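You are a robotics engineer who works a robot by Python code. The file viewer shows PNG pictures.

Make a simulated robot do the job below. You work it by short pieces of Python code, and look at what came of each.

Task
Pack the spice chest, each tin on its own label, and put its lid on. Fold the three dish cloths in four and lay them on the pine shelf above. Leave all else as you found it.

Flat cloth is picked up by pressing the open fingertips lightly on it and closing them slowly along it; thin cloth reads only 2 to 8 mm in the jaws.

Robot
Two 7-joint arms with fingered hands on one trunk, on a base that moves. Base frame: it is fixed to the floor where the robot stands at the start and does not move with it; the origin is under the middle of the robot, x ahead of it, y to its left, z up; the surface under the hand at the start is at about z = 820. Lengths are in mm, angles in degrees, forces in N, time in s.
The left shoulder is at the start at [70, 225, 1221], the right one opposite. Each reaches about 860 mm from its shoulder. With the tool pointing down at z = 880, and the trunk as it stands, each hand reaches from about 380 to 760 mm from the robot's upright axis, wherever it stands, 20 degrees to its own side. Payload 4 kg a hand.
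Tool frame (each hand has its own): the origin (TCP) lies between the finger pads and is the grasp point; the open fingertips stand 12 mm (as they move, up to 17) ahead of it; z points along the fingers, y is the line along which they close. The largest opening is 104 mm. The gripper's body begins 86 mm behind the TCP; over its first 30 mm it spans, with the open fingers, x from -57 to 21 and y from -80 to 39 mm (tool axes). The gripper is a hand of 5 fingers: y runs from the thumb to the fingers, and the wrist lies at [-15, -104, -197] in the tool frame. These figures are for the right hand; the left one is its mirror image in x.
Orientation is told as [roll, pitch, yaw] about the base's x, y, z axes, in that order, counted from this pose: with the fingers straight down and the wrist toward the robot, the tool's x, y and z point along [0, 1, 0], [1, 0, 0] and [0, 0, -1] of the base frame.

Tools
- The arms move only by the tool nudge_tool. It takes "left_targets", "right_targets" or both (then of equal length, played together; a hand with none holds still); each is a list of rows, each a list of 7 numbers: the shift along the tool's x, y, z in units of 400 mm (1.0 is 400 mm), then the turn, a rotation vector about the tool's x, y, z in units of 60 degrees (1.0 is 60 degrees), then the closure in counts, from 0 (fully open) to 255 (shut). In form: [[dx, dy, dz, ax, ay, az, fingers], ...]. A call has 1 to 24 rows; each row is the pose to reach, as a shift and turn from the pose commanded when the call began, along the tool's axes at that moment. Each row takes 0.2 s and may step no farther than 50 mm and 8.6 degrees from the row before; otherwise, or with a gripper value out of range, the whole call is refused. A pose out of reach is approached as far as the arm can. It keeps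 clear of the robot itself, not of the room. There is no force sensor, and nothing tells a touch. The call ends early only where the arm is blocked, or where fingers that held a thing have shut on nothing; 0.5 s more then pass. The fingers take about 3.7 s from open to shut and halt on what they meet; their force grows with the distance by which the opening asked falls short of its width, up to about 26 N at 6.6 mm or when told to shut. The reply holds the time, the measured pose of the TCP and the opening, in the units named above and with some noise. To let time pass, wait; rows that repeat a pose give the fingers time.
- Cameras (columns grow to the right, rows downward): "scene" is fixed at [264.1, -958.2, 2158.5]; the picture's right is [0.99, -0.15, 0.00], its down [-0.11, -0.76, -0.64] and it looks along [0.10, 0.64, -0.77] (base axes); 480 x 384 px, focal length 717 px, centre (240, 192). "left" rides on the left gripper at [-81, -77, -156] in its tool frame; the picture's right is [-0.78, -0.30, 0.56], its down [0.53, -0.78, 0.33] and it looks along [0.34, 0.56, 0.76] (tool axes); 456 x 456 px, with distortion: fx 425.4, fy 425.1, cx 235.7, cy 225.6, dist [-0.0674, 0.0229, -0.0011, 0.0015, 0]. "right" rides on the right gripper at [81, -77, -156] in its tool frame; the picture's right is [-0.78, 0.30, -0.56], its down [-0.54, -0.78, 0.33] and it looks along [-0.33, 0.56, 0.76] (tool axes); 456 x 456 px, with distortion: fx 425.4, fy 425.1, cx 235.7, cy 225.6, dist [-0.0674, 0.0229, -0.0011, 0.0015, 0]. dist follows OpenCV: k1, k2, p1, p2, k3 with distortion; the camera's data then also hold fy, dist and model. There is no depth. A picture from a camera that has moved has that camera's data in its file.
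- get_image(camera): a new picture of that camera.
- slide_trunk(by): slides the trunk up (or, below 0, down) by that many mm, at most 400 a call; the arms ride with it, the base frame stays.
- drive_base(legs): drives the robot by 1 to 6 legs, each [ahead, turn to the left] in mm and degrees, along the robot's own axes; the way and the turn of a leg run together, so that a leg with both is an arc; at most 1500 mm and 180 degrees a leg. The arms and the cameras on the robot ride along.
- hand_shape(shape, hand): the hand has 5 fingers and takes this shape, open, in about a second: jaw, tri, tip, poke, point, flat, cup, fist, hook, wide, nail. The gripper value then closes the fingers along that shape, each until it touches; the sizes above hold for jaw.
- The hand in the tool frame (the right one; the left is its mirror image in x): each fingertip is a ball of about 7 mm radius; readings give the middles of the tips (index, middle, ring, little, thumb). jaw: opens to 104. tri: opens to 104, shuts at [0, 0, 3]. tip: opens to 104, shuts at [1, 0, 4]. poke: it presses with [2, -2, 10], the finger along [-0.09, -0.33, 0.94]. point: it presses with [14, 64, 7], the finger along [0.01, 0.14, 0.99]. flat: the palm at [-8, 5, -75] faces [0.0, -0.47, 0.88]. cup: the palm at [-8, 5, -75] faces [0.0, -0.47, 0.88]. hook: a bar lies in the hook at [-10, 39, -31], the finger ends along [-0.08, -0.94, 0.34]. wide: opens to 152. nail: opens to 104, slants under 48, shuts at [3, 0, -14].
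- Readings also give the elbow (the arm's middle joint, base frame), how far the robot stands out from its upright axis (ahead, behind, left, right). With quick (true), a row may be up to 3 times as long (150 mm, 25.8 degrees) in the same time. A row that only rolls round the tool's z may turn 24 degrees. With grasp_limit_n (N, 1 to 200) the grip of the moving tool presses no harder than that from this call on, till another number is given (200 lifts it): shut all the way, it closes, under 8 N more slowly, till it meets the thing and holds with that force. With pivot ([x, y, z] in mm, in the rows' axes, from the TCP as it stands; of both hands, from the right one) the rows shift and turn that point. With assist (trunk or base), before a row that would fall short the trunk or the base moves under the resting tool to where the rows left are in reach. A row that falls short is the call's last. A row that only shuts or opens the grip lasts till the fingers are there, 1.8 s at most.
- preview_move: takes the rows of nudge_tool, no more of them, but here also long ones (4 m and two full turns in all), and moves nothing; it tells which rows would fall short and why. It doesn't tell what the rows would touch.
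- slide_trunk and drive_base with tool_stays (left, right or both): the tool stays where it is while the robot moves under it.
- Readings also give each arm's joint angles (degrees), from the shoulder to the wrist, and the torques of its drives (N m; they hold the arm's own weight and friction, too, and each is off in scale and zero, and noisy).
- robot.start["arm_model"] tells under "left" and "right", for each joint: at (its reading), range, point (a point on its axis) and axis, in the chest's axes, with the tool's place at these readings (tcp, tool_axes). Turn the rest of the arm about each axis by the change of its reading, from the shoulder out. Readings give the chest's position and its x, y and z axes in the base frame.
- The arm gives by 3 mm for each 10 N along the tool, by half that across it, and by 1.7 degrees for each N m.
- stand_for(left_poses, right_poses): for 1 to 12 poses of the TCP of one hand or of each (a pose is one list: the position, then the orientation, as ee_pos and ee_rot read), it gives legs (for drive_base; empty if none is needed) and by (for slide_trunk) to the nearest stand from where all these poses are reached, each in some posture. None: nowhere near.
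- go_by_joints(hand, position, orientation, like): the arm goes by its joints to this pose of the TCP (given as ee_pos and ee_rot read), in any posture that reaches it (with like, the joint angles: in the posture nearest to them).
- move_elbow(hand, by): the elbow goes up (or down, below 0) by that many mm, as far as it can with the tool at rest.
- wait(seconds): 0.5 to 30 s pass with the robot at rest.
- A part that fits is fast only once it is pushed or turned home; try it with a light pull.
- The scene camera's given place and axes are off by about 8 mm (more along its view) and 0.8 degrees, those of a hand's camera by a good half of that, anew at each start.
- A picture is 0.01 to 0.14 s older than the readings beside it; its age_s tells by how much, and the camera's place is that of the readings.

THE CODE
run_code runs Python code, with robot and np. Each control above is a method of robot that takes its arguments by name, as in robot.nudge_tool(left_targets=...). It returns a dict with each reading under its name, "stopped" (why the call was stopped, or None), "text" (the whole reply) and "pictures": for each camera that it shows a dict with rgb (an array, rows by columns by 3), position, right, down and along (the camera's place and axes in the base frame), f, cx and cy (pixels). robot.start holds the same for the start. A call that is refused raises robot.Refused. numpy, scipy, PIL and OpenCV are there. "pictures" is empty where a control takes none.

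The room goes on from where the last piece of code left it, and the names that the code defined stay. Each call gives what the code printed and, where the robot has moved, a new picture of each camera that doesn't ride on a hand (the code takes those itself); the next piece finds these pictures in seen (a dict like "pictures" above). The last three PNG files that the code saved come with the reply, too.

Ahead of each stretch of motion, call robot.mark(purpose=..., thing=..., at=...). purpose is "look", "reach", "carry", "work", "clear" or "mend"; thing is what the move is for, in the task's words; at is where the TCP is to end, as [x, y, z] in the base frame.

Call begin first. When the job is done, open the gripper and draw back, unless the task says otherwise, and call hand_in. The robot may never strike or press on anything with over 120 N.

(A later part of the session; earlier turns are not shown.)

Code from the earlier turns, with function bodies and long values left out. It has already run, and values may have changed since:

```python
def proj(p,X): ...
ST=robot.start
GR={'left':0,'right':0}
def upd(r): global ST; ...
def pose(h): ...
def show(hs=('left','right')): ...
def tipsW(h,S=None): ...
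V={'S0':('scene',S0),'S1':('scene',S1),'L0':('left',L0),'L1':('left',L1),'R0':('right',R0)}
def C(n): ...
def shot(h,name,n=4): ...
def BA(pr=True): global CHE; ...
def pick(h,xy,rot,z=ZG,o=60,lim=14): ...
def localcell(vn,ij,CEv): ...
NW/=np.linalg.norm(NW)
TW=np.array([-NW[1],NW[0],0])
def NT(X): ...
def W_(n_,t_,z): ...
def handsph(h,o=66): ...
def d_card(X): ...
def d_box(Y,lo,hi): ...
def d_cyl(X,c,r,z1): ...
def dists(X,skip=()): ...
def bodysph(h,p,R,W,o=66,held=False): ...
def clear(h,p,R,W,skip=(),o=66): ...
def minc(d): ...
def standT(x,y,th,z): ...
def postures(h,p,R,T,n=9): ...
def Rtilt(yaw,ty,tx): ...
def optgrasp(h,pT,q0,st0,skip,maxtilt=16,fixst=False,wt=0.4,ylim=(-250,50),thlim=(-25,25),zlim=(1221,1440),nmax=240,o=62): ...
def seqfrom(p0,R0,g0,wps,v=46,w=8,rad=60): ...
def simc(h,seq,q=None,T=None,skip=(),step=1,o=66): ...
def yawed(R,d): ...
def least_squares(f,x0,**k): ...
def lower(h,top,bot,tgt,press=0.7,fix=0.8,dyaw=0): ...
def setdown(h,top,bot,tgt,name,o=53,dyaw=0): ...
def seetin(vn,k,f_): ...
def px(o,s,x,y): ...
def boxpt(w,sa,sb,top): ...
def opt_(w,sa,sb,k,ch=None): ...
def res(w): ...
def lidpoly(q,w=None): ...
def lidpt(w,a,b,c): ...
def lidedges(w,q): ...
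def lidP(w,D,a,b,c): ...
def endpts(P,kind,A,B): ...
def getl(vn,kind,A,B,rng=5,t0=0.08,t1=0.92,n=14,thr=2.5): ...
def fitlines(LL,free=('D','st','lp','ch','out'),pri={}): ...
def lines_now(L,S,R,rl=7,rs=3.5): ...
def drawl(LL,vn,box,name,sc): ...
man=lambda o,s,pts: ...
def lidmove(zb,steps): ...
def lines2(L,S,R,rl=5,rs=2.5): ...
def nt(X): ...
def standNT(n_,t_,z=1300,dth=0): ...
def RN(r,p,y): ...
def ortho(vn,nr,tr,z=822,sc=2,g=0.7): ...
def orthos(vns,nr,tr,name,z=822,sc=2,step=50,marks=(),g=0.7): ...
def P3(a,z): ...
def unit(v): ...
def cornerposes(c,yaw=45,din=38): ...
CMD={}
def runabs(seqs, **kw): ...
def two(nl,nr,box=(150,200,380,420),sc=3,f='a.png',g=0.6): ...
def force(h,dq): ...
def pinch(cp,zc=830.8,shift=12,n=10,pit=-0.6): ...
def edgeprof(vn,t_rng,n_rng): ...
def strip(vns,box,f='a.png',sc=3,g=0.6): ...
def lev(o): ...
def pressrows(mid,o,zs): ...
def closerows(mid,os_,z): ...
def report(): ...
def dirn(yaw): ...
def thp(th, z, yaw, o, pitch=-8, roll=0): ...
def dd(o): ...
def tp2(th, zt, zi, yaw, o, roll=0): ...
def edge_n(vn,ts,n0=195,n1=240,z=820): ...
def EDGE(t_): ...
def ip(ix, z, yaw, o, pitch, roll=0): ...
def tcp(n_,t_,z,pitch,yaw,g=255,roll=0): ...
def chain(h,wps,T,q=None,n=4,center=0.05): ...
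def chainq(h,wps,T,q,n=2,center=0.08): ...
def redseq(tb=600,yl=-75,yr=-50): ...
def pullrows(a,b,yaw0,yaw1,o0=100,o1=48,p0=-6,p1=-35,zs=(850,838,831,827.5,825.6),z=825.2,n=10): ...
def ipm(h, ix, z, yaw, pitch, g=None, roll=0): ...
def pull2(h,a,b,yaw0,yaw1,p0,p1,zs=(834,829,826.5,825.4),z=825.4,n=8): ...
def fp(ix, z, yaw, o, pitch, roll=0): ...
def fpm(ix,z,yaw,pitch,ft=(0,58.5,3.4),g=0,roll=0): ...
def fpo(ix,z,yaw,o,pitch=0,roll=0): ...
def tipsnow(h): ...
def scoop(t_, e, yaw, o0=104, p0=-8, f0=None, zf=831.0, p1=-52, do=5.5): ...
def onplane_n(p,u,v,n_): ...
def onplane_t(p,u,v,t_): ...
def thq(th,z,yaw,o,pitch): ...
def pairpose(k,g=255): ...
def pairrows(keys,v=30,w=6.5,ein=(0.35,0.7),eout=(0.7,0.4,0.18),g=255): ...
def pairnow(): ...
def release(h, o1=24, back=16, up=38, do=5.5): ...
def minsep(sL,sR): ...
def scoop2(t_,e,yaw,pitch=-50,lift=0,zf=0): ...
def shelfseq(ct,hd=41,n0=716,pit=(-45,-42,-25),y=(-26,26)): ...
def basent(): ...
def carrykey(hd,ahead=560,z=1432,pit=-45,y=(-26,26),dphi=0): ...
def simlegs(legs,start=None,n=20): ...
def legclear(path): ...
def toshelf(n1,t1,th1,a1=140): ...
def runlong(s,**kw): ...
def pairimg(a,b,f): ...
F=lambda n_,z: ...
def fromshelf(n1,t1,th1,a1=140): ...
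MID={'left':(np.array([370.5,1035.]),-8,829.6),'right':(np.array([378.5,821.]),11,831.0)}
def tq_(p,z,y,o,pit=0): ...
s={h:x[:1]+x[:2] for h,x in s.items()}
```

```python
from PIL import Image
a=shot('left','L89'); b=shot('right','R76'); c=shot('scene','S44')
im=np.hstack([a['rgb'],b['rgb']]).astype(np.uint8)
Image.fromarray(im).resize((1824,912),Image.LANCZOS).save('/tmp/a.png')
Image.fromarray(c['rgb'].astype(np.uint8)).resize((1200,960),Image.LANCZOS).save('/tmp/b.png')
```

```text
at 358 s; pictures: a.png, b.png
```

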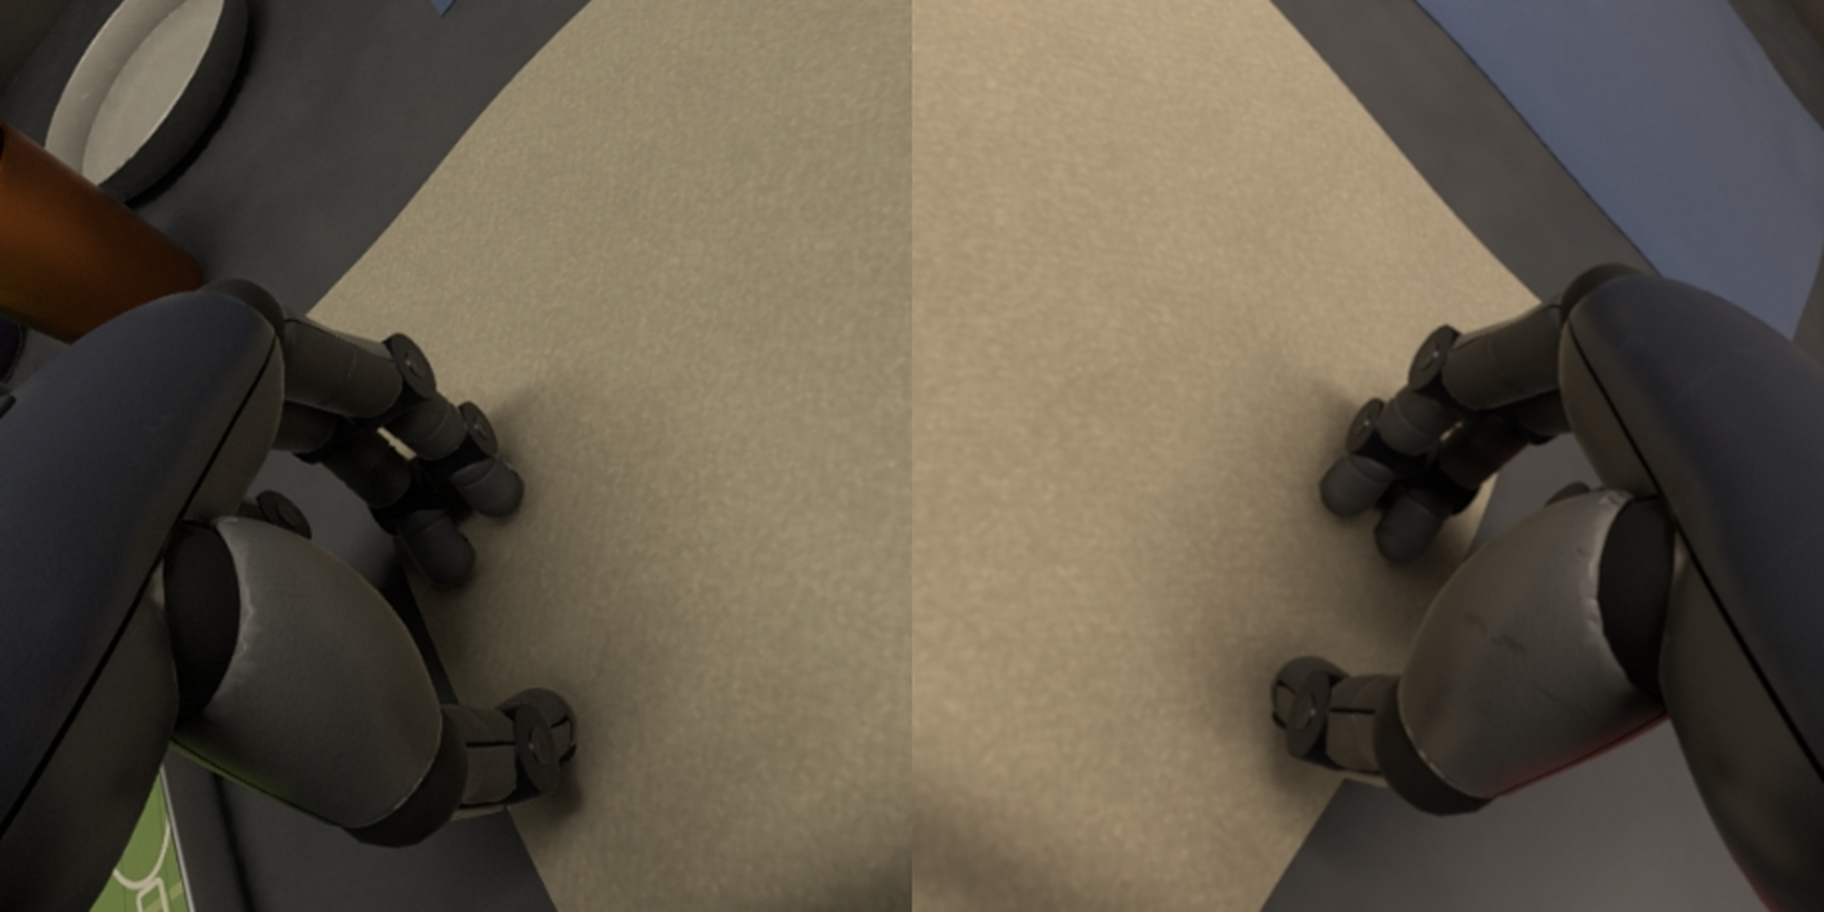

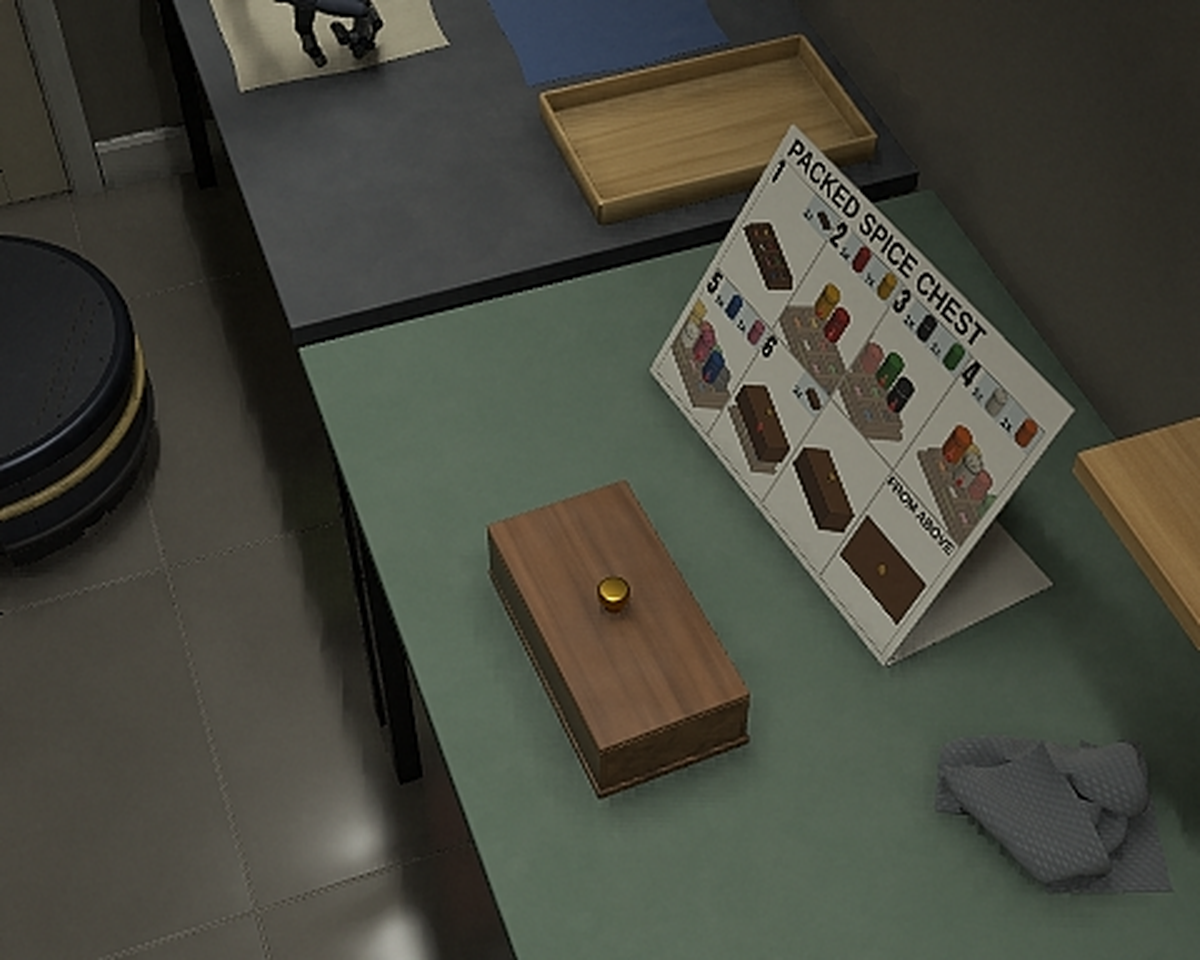

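```python
robot.mark(purpose='mend',thing='cream dish cloth',at=P3((373,1035),836).tolist())
MID={'left':(np.array([373.,1035.]),-8),'right':(np.array([381.,821.]),11)}
s={h:[(P3(MID[h][0],z),RN(0,-0.5,MID[h][1]),g) for z,g in [(835,110),(837,100)]] for h in MID}
runabs(s,grasp_limit_n=200)
for h in ('left','right'): upd(robot.hand_shape(shape='tip',hand=h)); GR[h]=0
tq={h:np.array(ST[h+'_joint torques']) for h in MID}
for h in MID: CMD[h]=pose(h); print(h,NT(pose(h)[0]).round(1),ST[h+'_ee_rot'],ST[h+'_fingertips'])
robot.mark(purpose='reach',thing='cream dish cloth',at=P3((373,1035),828).tolist())
Z={'left':828.6,'right':830.0}
s={h:[(P3(MID[h][0],Z[h]+dz),RN(0,-0.5,MID[h][1]),0) for dz in (4,1.5,0)] for h in MID}
runabs(s); report(); print(ST['left_ee_rot'],ST['right_ee_rot'])
a=shot('left','L90'); b=shot('right','R77')
Image.fromarray(np.hstack([a['rgb'],b['rgb']]).astype(np.uint8)).resize((1824,912),Image.LANCZOS).save('/tmp/a.png')
```

```text
left [[ 372.9 1035.2  836.6]] [0.3, -0.4, 2.8] [[-1.6, 58.0, 2.0], [9.2, -4.4, -46.6], [24.9, -6.3, -54.8], [35.2, -7.7, -62.3], [-0.4, -59.7, 0.6]]
right [[381.2 820.6 836.5]] [-0.1, -0.4, 21.7] [[1.3, 54.6, 2.9], [-8.3, -3.2, -44.3], [-26.0, -6.8, -54.7], [-35.7, -8.2, -60.9], [-0.1, -58.6, 1.9]]
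left [172.0, 1086.1, 829.3] 96.6 [-1.6, 58.0, 2.0] [-0.4, -59.7, 0.6] [0.5 0.2 0.3]
right [219.5, 877.8, 830.2] 94.9 [1.0, 55.7, 2.7] [-0.3, -58.8, 0.9] [-1.7 -0.8  1.6]
[-0.2, -0.3, 2.8] [0.0, -0.4, 21.7]
at 363 s; pictures: scene, a.png
```

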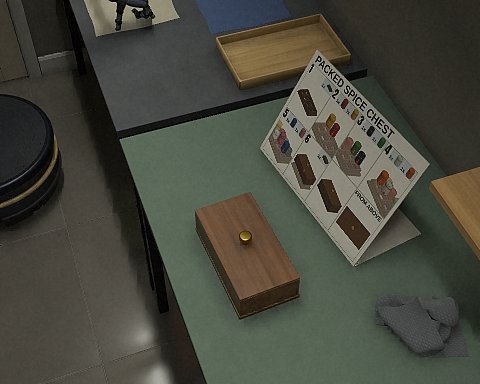

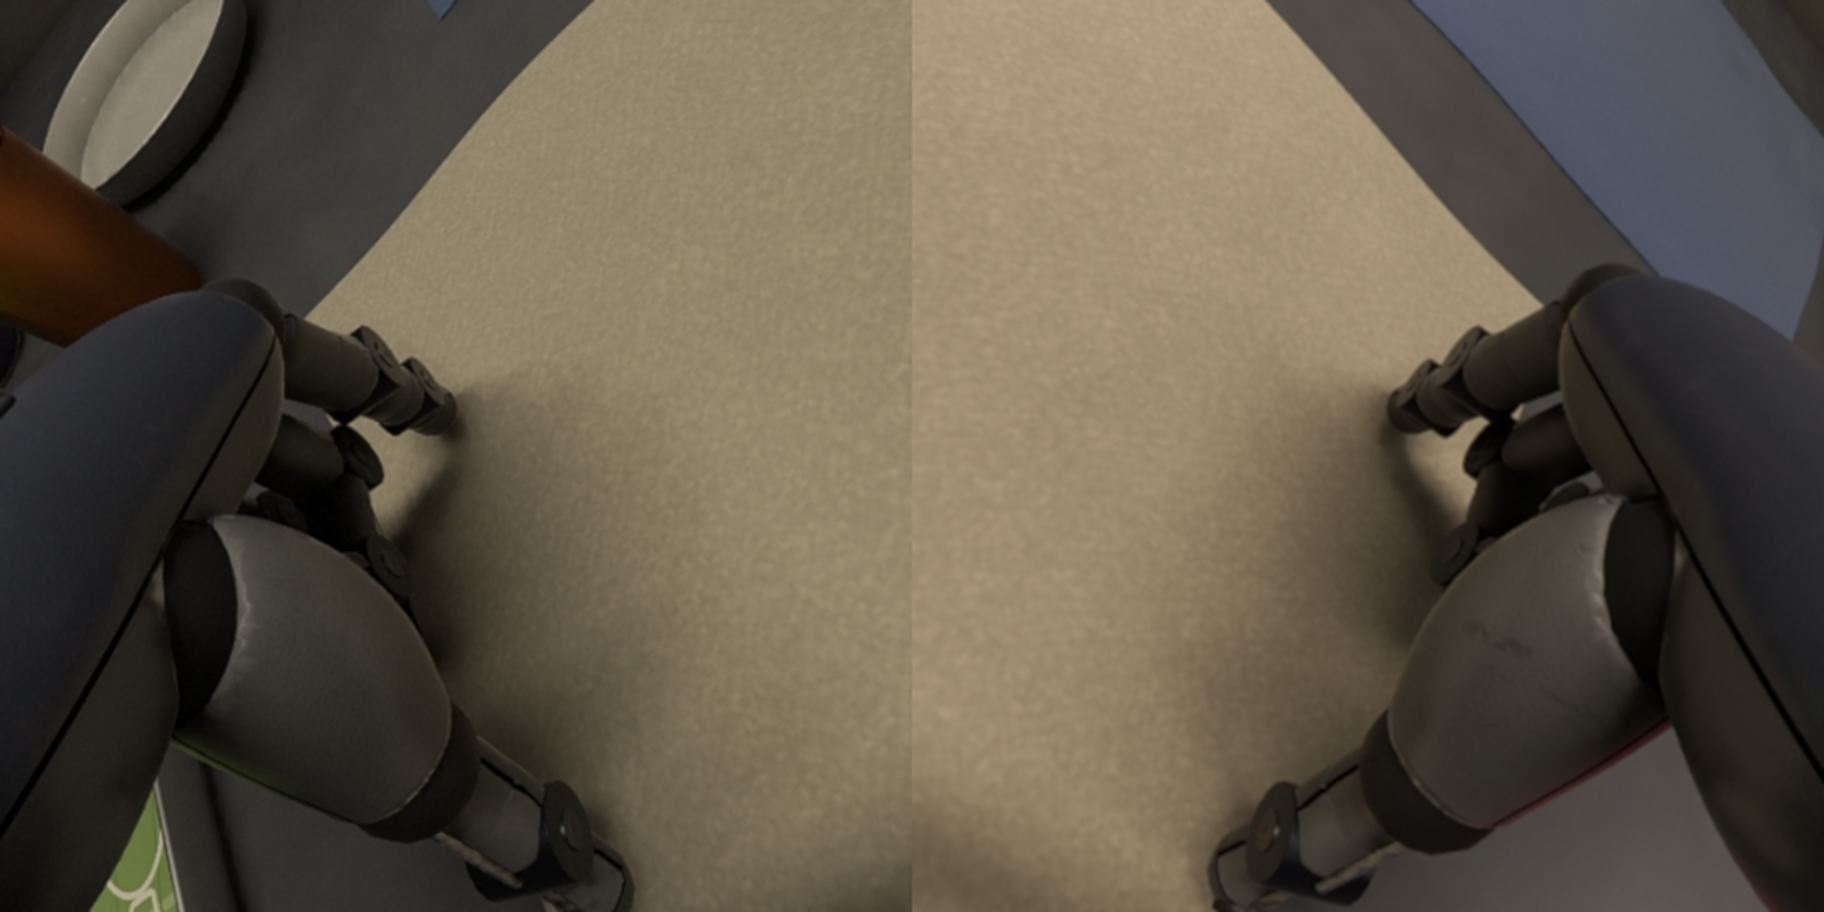

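```python
robot.mark(purpose='reach',thing='cream dish cloth',at=P3((373,1035),827.2).tolist())
Z={'left':827.2,'right':828.4}
s={h:[(P3(MID[h][0],Z[h]),RN(0,-0.5,MID[h][1]),g) for g in [0,0]+list(np.linspace(0,255,20)[1:])+[255,255]] for h in MID}
runabs(s); report(); print(ST['left_ee_rot'],ST['right_ee_rot'],ST['time_s'])
a=shot('left','L91'); b=shot('right','R78')
Image.fromarray(np.hstack([a['rgb'],b['rgb']]).astype(np.uint8)).resize((1824,912),Image.LANCZOS).save('/tmp/a.png')
```

```text
STOPPED: stopped in row 7 (left hand): the held thing left the tool; the commanded pose is now the measured one
left [173.0, 1086.6, 829.9] 80.1 [-0.1, 45.0, 3.4] [0.3, -53.9, 1.1] [-0.9  0.6  0.4]
right [219.5, 878.2, 831.5] 82.3 [-0.1, 49.1, 3.2] [-0.5, -47.7, 4.3] [-2.4 -1.   5.3]
[-0.2, -0.2, 2.9] [-0.1, -0.2, 21.7] 367.5
at 367 s; pictures: scene, a.png
```

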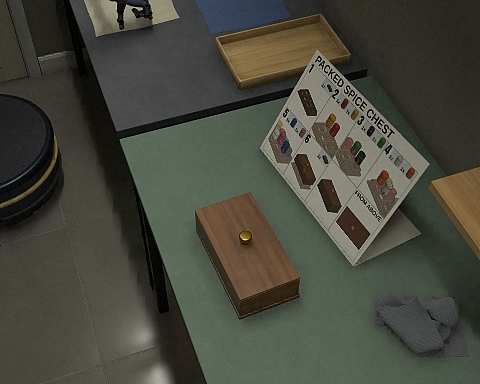

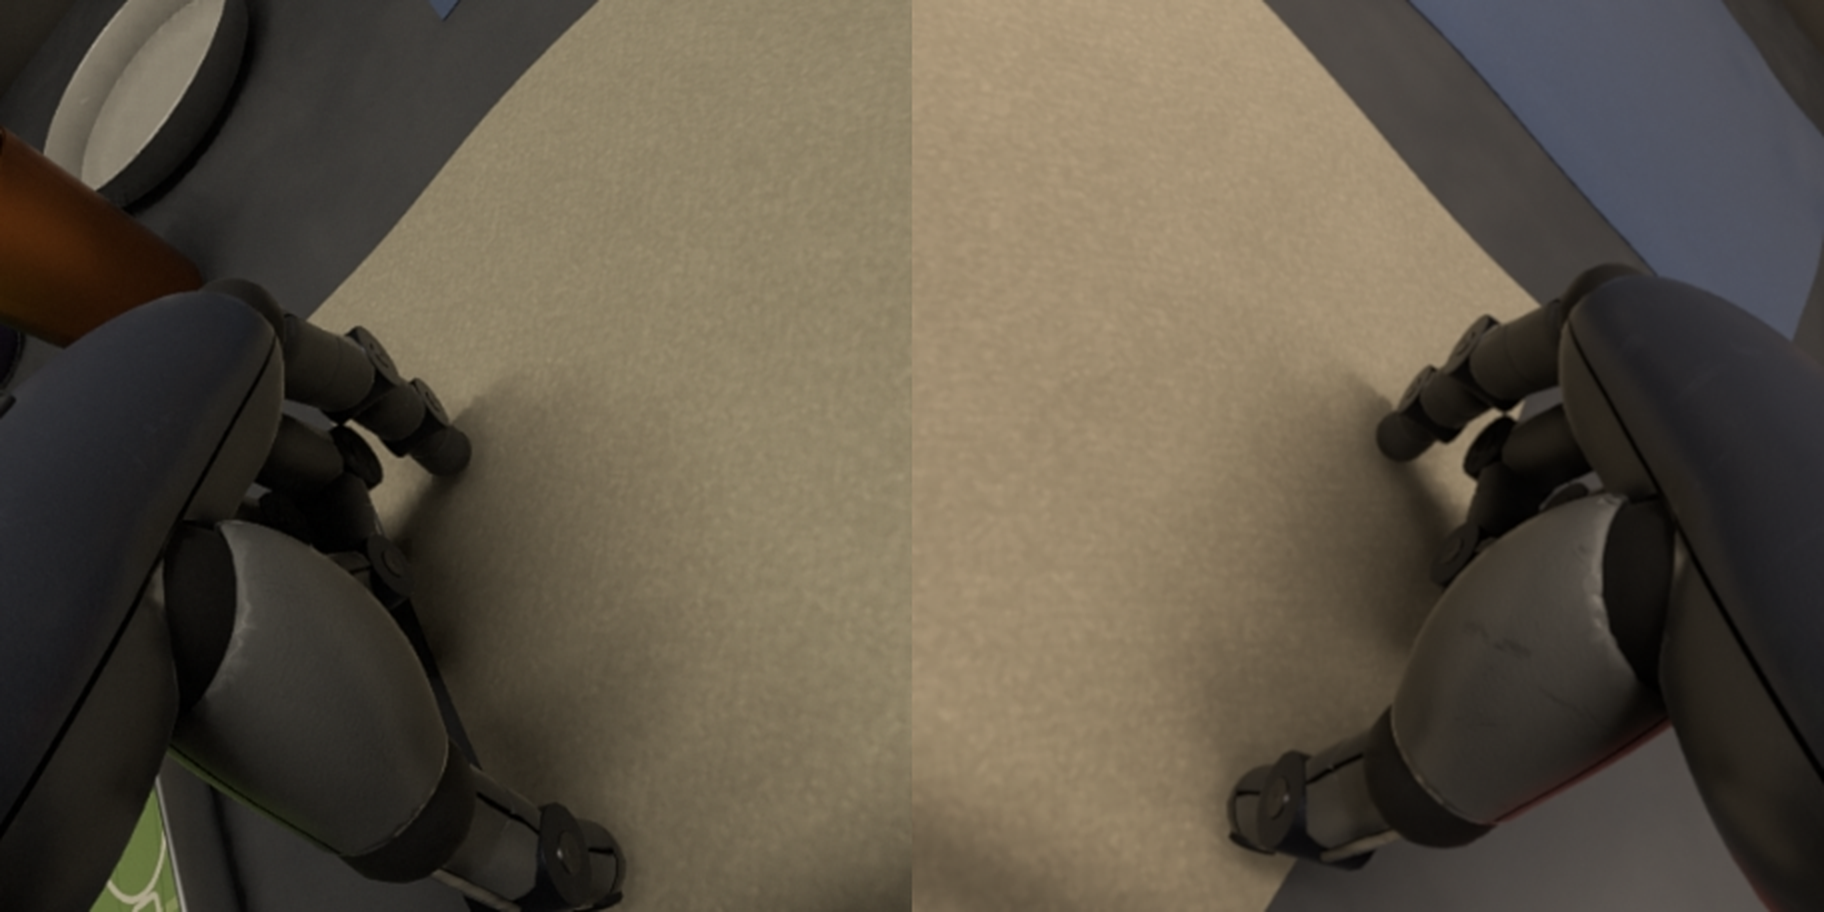

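```python
import cv2
def ortho1(p,z,n0,n1,t0,t1,s=3):
    ns=np.arange(n1,n0,-1/s); ts=np.arange(t1,t0,-1/s); N,T=np.meshgrid(ns,ts,indexing='ij')
    X=N[...,None]*NW+T[...,None]*TW+np.array([0,0,z]); uv=proj(p,X.reshape(-1,3)).reshape(*N.shape,2).astype(np.float32)
    return cv2.remap(p['rgb'],uv[...,0],uv[...,1],cv2.INTER_CUBIC)
def flow(a,b,box,step=20,w=14,z=821,s=3):
    A=ortho1(V[a][1],z,*box,s).astype(np.float32).mean(2); B=ortho1(V[b][1],z,*box,s).astype(np.float32).mean(2)
    hp=lambda x:cv2.GaussianBlur(x,(0,0),1)-cv2.GaussianBlur(x,(0,0),5)
    A,B=hp(A),hp(B); n0,n1,t0,t1=box; r=12*s; ww=w*s
    for i in range(ww+r,A.shape[0]-ww-r,step*s):
        row=[]
        for j in range(ww+r,A.shape[1]-ww-r,step*s):
            T=A[i-ww:i+ww,j-ww:j+ww]
            if T.std()<0.2 or T.std()>3: row.append('     .      '); continue
            M=cv2.matchTemplate(B[i-ww-r:i+ww+r,j-ww-r:j+ww+r],T,cv2.TM_CCOEFF_NORMED); _,mx,_,l=cv2.minMaxLoc(M)
            row.append(f'{-(l[1]-r)/s:5.1f},{-(l[0]-r)/s:5.1f} ' if mx>0.4 else '     ?      ')
        print(round(n1-i/s),''.join(row))
flow('L90','L91',(270,540,900,1080)); print(); flow('R77','R78',(270,540,780,960))
im=np.hstack([ortho1(V[k][1],821,270,540,*( (900,1090) if k[0]=='L' else (770,960)),2.4) for k in ['L90','L91','R77','R78']]); Image.fromarray(im).save('/tmp/a.png')
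print(ST['text'][:300])
```

```text
514      .           .           .           .           .           .           .      
494      .           .           .           .           .        0.3,  0.0   0.3,  0.0 
474      .           .           .        0.3,  0.0   0.3,  0.0   0.3,  0.0   0.3,  0.0 
454      .           .           .        0.3,  0.0   0.3,  0.0   0.3,  0.0   0.3,  0.0 
434      .           .           .        0.3,  0.0   0.0,  0.0   0.3,  0.0   0.3,  0.0 
414      .           .           ?        0.3,  0.0   0.0,  0.0   0.0,  0.0   0.0,  0.0 
394      .        0.0,  0.0   0.0,  0.0   0.0,  0.0   0.0,  0.0   0.0,  0.0   0.0,  0.0 
374      .        0.3,  0.0   0.0,  0.0   0.0,  0.0   0.0,  0.0   0.0,  0.0      .      
354      .        0.0,  0.0   0.0,  0.0   0.0,  0.0   0.0,  0.0      .           .      
334      .           .        0.0,  0.0   0.0,  0.0      .           .           .      
314      .           .        0.7, -0.3      .           .           .           .      

514      .           .           .           .           .           .           .      
494   0.3,  0.0   0.0,  0.0   0.0,  0.0   0.3,  0.0   0.3,  0.0      .           .      
474   0.0,  0.0   0.0,  0.0   0.0,  0.0   0.0,  0.0   0.0,  0.0      .           .      
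454   0.0,  0.0   0.0,  0.0   0.0,  0.0   0.0,  0.0      .           .           .      
434   0.0,  0.0   0.0,  0.0   0.0,  0.0   0.0,  0.0      .           .           .      
414   0.0,  0.0   0.0,  0.0   0.0,  0.0   0.0,  0.0   0.0,  0.0   0.0,  0.0      .      
394      .        0.0,  0.0   0.0,  0.0   0.0,  0.0   0.0,  0.0   0.0,  0.0   0.7, -0.3 
374      .        0.0,  0.0   0.0,  0.0   0.0,  0.0   0.0,  0.0   0.0,  0.0   1.7, -0.7 
354      .           .        0.0,  0.0   0.0,  0.0   0.0,  0.0   0.0,  0.0      .      
334   0.7,  0.7      .           .        0.0,  0.0   0.0,  0.0  11.0,  3.0      .      
314      .        0.7,  0.7      .           .        0.0,  0.0      .           .      
time_s: 367.5
left_ee_pos: [173.0, 1086.6, 829.9]
left_ee_rot: [-0.2, -0.2, 2.9]
left_opening: 80.1
left_shape: tip
left_fingertips: [[-0.1, 45.0, 3.4], [9.2, -4.4, -46.6], [24.8, -7.7, -56.0], [36.6, -8.7, -61.6], [0.3, -53.9, 1.1]]
left_joint angles: [35.1, 34.4, -61.8, 92.0, 11.3, -69.6, 73.1]
le
at 367 s; pictures: a.png
```

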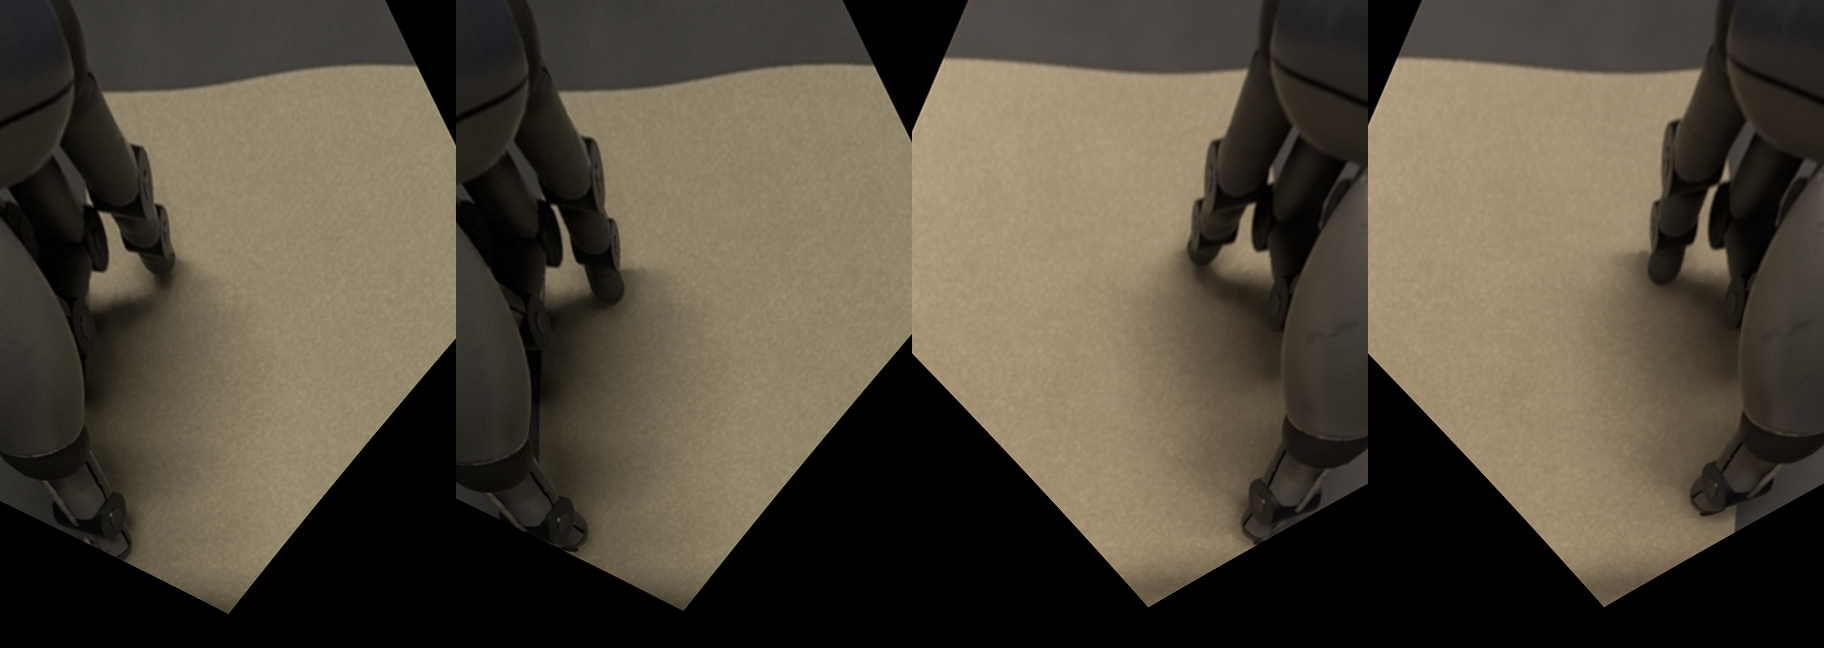

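```python
def sweep(a,b,box,zs=np.arange(812,836,0.5),s=2,w=7):
    hp=lambda x:cv2.GaussianBlur(x,(0,0),0.8)-cv2.GaussianBlur(x,(0,0),4)
    sc=[]
    for z in zs:
        A0=ortho1(V[a][1],z,*box,s).astype(np.float32).mean(2); B0=ortho1(V[b][1],z,*box,s).astype(np.float32).mean(2)
        ok=cv2.erode(((A0>60)&(B0>60)).astype(np.uint8),np.ones((13,13))).astype(np.float32)
        A,B=hp(A0)*ok,hp(B0)*ok; g=lambda x:cv2.GaussianBlur(x,(0,0),w*s)
        sc.append(g(A*B)/np.sqrt(g(A*A)*g(B*B)+1e-6)*(g(ok)>0.5))
    sc=np.array(sc); return zs[sc.argmax(0)],sc.max(0)
def ptab(H,Q,box,s=2,step=15,th=0.3):
    n0,n1,t0,t1=box; print('    ',''.join(f'{t1-j/s:6.0f}' for j in range(0,H.shape[1],step*s)))
    for i in range(0,H.shape[0],step*s): print(round(n1-i/s),'',''.join(f'{H[i,j]:6.1f}' if Q[i,j]>th else '     .' for j in range(0,H.shape[1],step*s)))
box=(290,520,840,1020); H,Q=sweep('L91','R78',box); ptab(H,Q,box); print(Q.max())
for k in list(V)[-24:]:
    h,p=V[k]; print(k,NT(np.array(p['position']))[0].round(),end='; ')
```

```text
1020  1005   990   975   960   945   930   915   900   885   870   855
520       .     .     .     .     .     .     .     .     .     .     .     .
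505       .     .     .     .     .     .     .     .     .     .     .     .
490       .     .     .     .     .     .     .     .     .     .     .     .
475       .     .     .     .     .     .     .     .     .     .     .     .
460       .     .     .     .     .     .     .     .     .     .     .     .
445       .     .     .     .     .     .     .     .     .     .     .     .
430       .     .     .     .     .     .     .     .     .     .     .     .
415       .     .     .     .     .     .     .     .     .     .     .     .
400       .     .     .     .     .     .     .     .     .     .     .     .
385       .     .     .     .     .     .     .     .     .     .     .     .
370       .     .     .     .     .     .     .     .     .     .     .     .
355       .     .     .     .     .     .     .     .     .     .     .     .
340       .     .     .     .     .     .     .     .     .     .     .     .
325       .     .     .     .     .     .     .     .     .     .     .     .
310       .     .     .     .     .     .     .     .     .     .     .     .
295       .     .     .     .     .     .     .     .     .     .     .     .
0.33126962
L81 [ 485. -537. 1391.]; R68 [ 608. -662. 1308.]; L82 [ 486. -537. 1391.]; R69 [ 511. -717. 1389.]; L83 [ 165.  940. 1391.]; R70 [ 167.  758. 1389.]; L84 [ 123.  975. 1020.]; R71 [ 126.  874. 1019.]; L85 [ 45. 982. 965.]; R72 [ 45. 871. 965.]; L86 [256. 974. 988.]; R73 [259. 873. 990.]; L87 [283. 966. 987.]; R74 [288. 887. 988.]; S43 [  79. -991. 2158.]; L88 [283. 966. 988.]; R75 [288. 887. 988.]; L89 [283. 966. 988.]; R76 [288. 887. 988.]; S44 [  79. -991. 2158.]; L90 [285. 966. 985.]; R77 [288. 886. 985.]; L91 [286. 966. 986.]; R78 [289. 887. 987.];
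at 367 s; pictures: none, as the robot has not moved
```

```python
flow('L91','R78',(300,540,840,1010),step=12,w=8)
print(); flow('L84','R71',(200,540,780,1080),step=20,w=12)
im=np.hstack([ortho1(V[k][1],821,180,560,760,1100,2.2) for k in ['L84','R71']]); Image.fromarray(im).save('/tmp/a.png')
im=np.hstack([V[k][1]['rgb'] for k in ['L85','R72']]); Image.fromarray(im).resize((1824,912),Image.LANCZOS).save('/tmp/b.png')
```

```text
520      ?       -5.3, -8.7      .           .           .           .           .        4.0, -4.3      .           .           .      
508      .           .           .           .           .           .           .           .           .           .           .      
496 -10.0, -8.0  11.0, -6.0   5.0,  8.7      ?           ?        2.3, 10.7      .           .           ?           .           .      
484   8.7,-11.3  11.7, -1.0   9.7, 12.0      ?           ?        2.3, 10.7   2.3, 10.7      .           .           .           .      
472  -6.7,  0.7  10.7,  4.7      ?           ?        2.7, 10.3   2.3, 10.7   2.3, 10.7      .           .           ?           .      
460   1.7,  1.7   9.3, 10.3      ?           ?        2.7, 10.7   2.7, 10.3   2.3, 10.7   2.0, 10.7      .           .           .      
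448  11.3,  3.0      ?           ?           ?        2.7, 10.7   2.3, 10.7   2.3, 10.7   2.0, 10.7      .           .           ?      
436  12.0,  8.0      ?           ?        2.7, 11.0   2.7, 10.7   2.3, 10.7   2.3, 10.7   2.3, 10.7   2.0, 11.0      .           .      
424      ?           ?           ?        2.7, 11.0   2.7, 10.7   2.3, 10.7   2.3, 11.0   2.3, 11.0      .           .           .      
412 -11.3,  5.0      ?           ?        3.0, 10.7   2.7, 10.7   2.3, 10.7   2.3, 11.0      .           .           .           .      
400   5.3, 10.0      ?           ?           ?        2.7, 10.3   2.3, 10.7   2.3, 11.0      .           .           .           .      
388   4.0, -3.0  -0.7,  4.3  -6.0, 10.7      ?           ?        2.7, 10.3      .           .           ?           .           .      
376      ?        4.7, -2.0   6.3, 11.3      ?           ?           .           .           ?           .           .           .      
364      ?           ?       11.0,  4.3   4.3, 10.0      .           .           .           .           .           .           .      
352      ?           ?       11.7, -5.3      .           .           .           .           .           .           .           .      
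340      ?           ?           .           .           .           .           .           .           .           .           .      
328      ?           ?           .           .           .           .           .           .           .           .           .      

516      ?           ?           ?           ?           .           .           .           .           .           .           .           .           .      
496      .           .           .           .           .           .           .           .           .           .           .           .           .      
476      .           ?           ?           ?           ?      -11.7,  7.7      .           .           .           .           .           .           .      
456      .           ?           ?           ?        4.0,-10.0   7.7,  8.0      .           .           .           .           .           .           .      
436      .           ?           ?           ?       -8.3,  2.7      ?           ?           .           ?           .           .           .           .      
416      .           ?           ?           ?       12.0,  2.3      ?           ?           .           .           .           .           .           .      
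396      .           ?           ?        1.3, -5.0  10.3, 11.0      ?        3.3, 10.3   3.3, 11.0      .           ?           .           .           .      
376      .           .           ?       10.7, -0.7      ?           ?        3.7, 10.7   3.3, 10.7      .           .           .           .           .      
356      .           .        7.7,-11.0   3.3, 10.7      ?           ?        3.3, 11.0   3.3, 11.0   3.0, 10.7      .           .           .           .      
336      .           .        0.0,  0.7      ?           ?        3.7, 11.0   3.3, 11.0   3.3, 11.0   3.0, 11.0      .           .           .           .      
316      .           .           .           ?           ?        3.3, 10.7   3.3, 11.0   3.0, 11.0   3.0, 11.0      .           .           .           .      
296      .           .       -9.0,  5.3      ?           ?        3.3, 10.7   3.3, 10.7   3.0, 10.7      .           .           .           .           .      
276      .           ?       11.0,  5.3      ?           ?           ?        3.0, 11.0   3.0, 11.0      .           .           .           .           .      
256      .           .           .           .           .           .           .           .           .           .           .           .           .      
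236      .           .           .           .        1.7, -0.7  -5.7, 11.7      .           .           .           .           .           .           .
at 367 s; pictures: a.png, b.png
```

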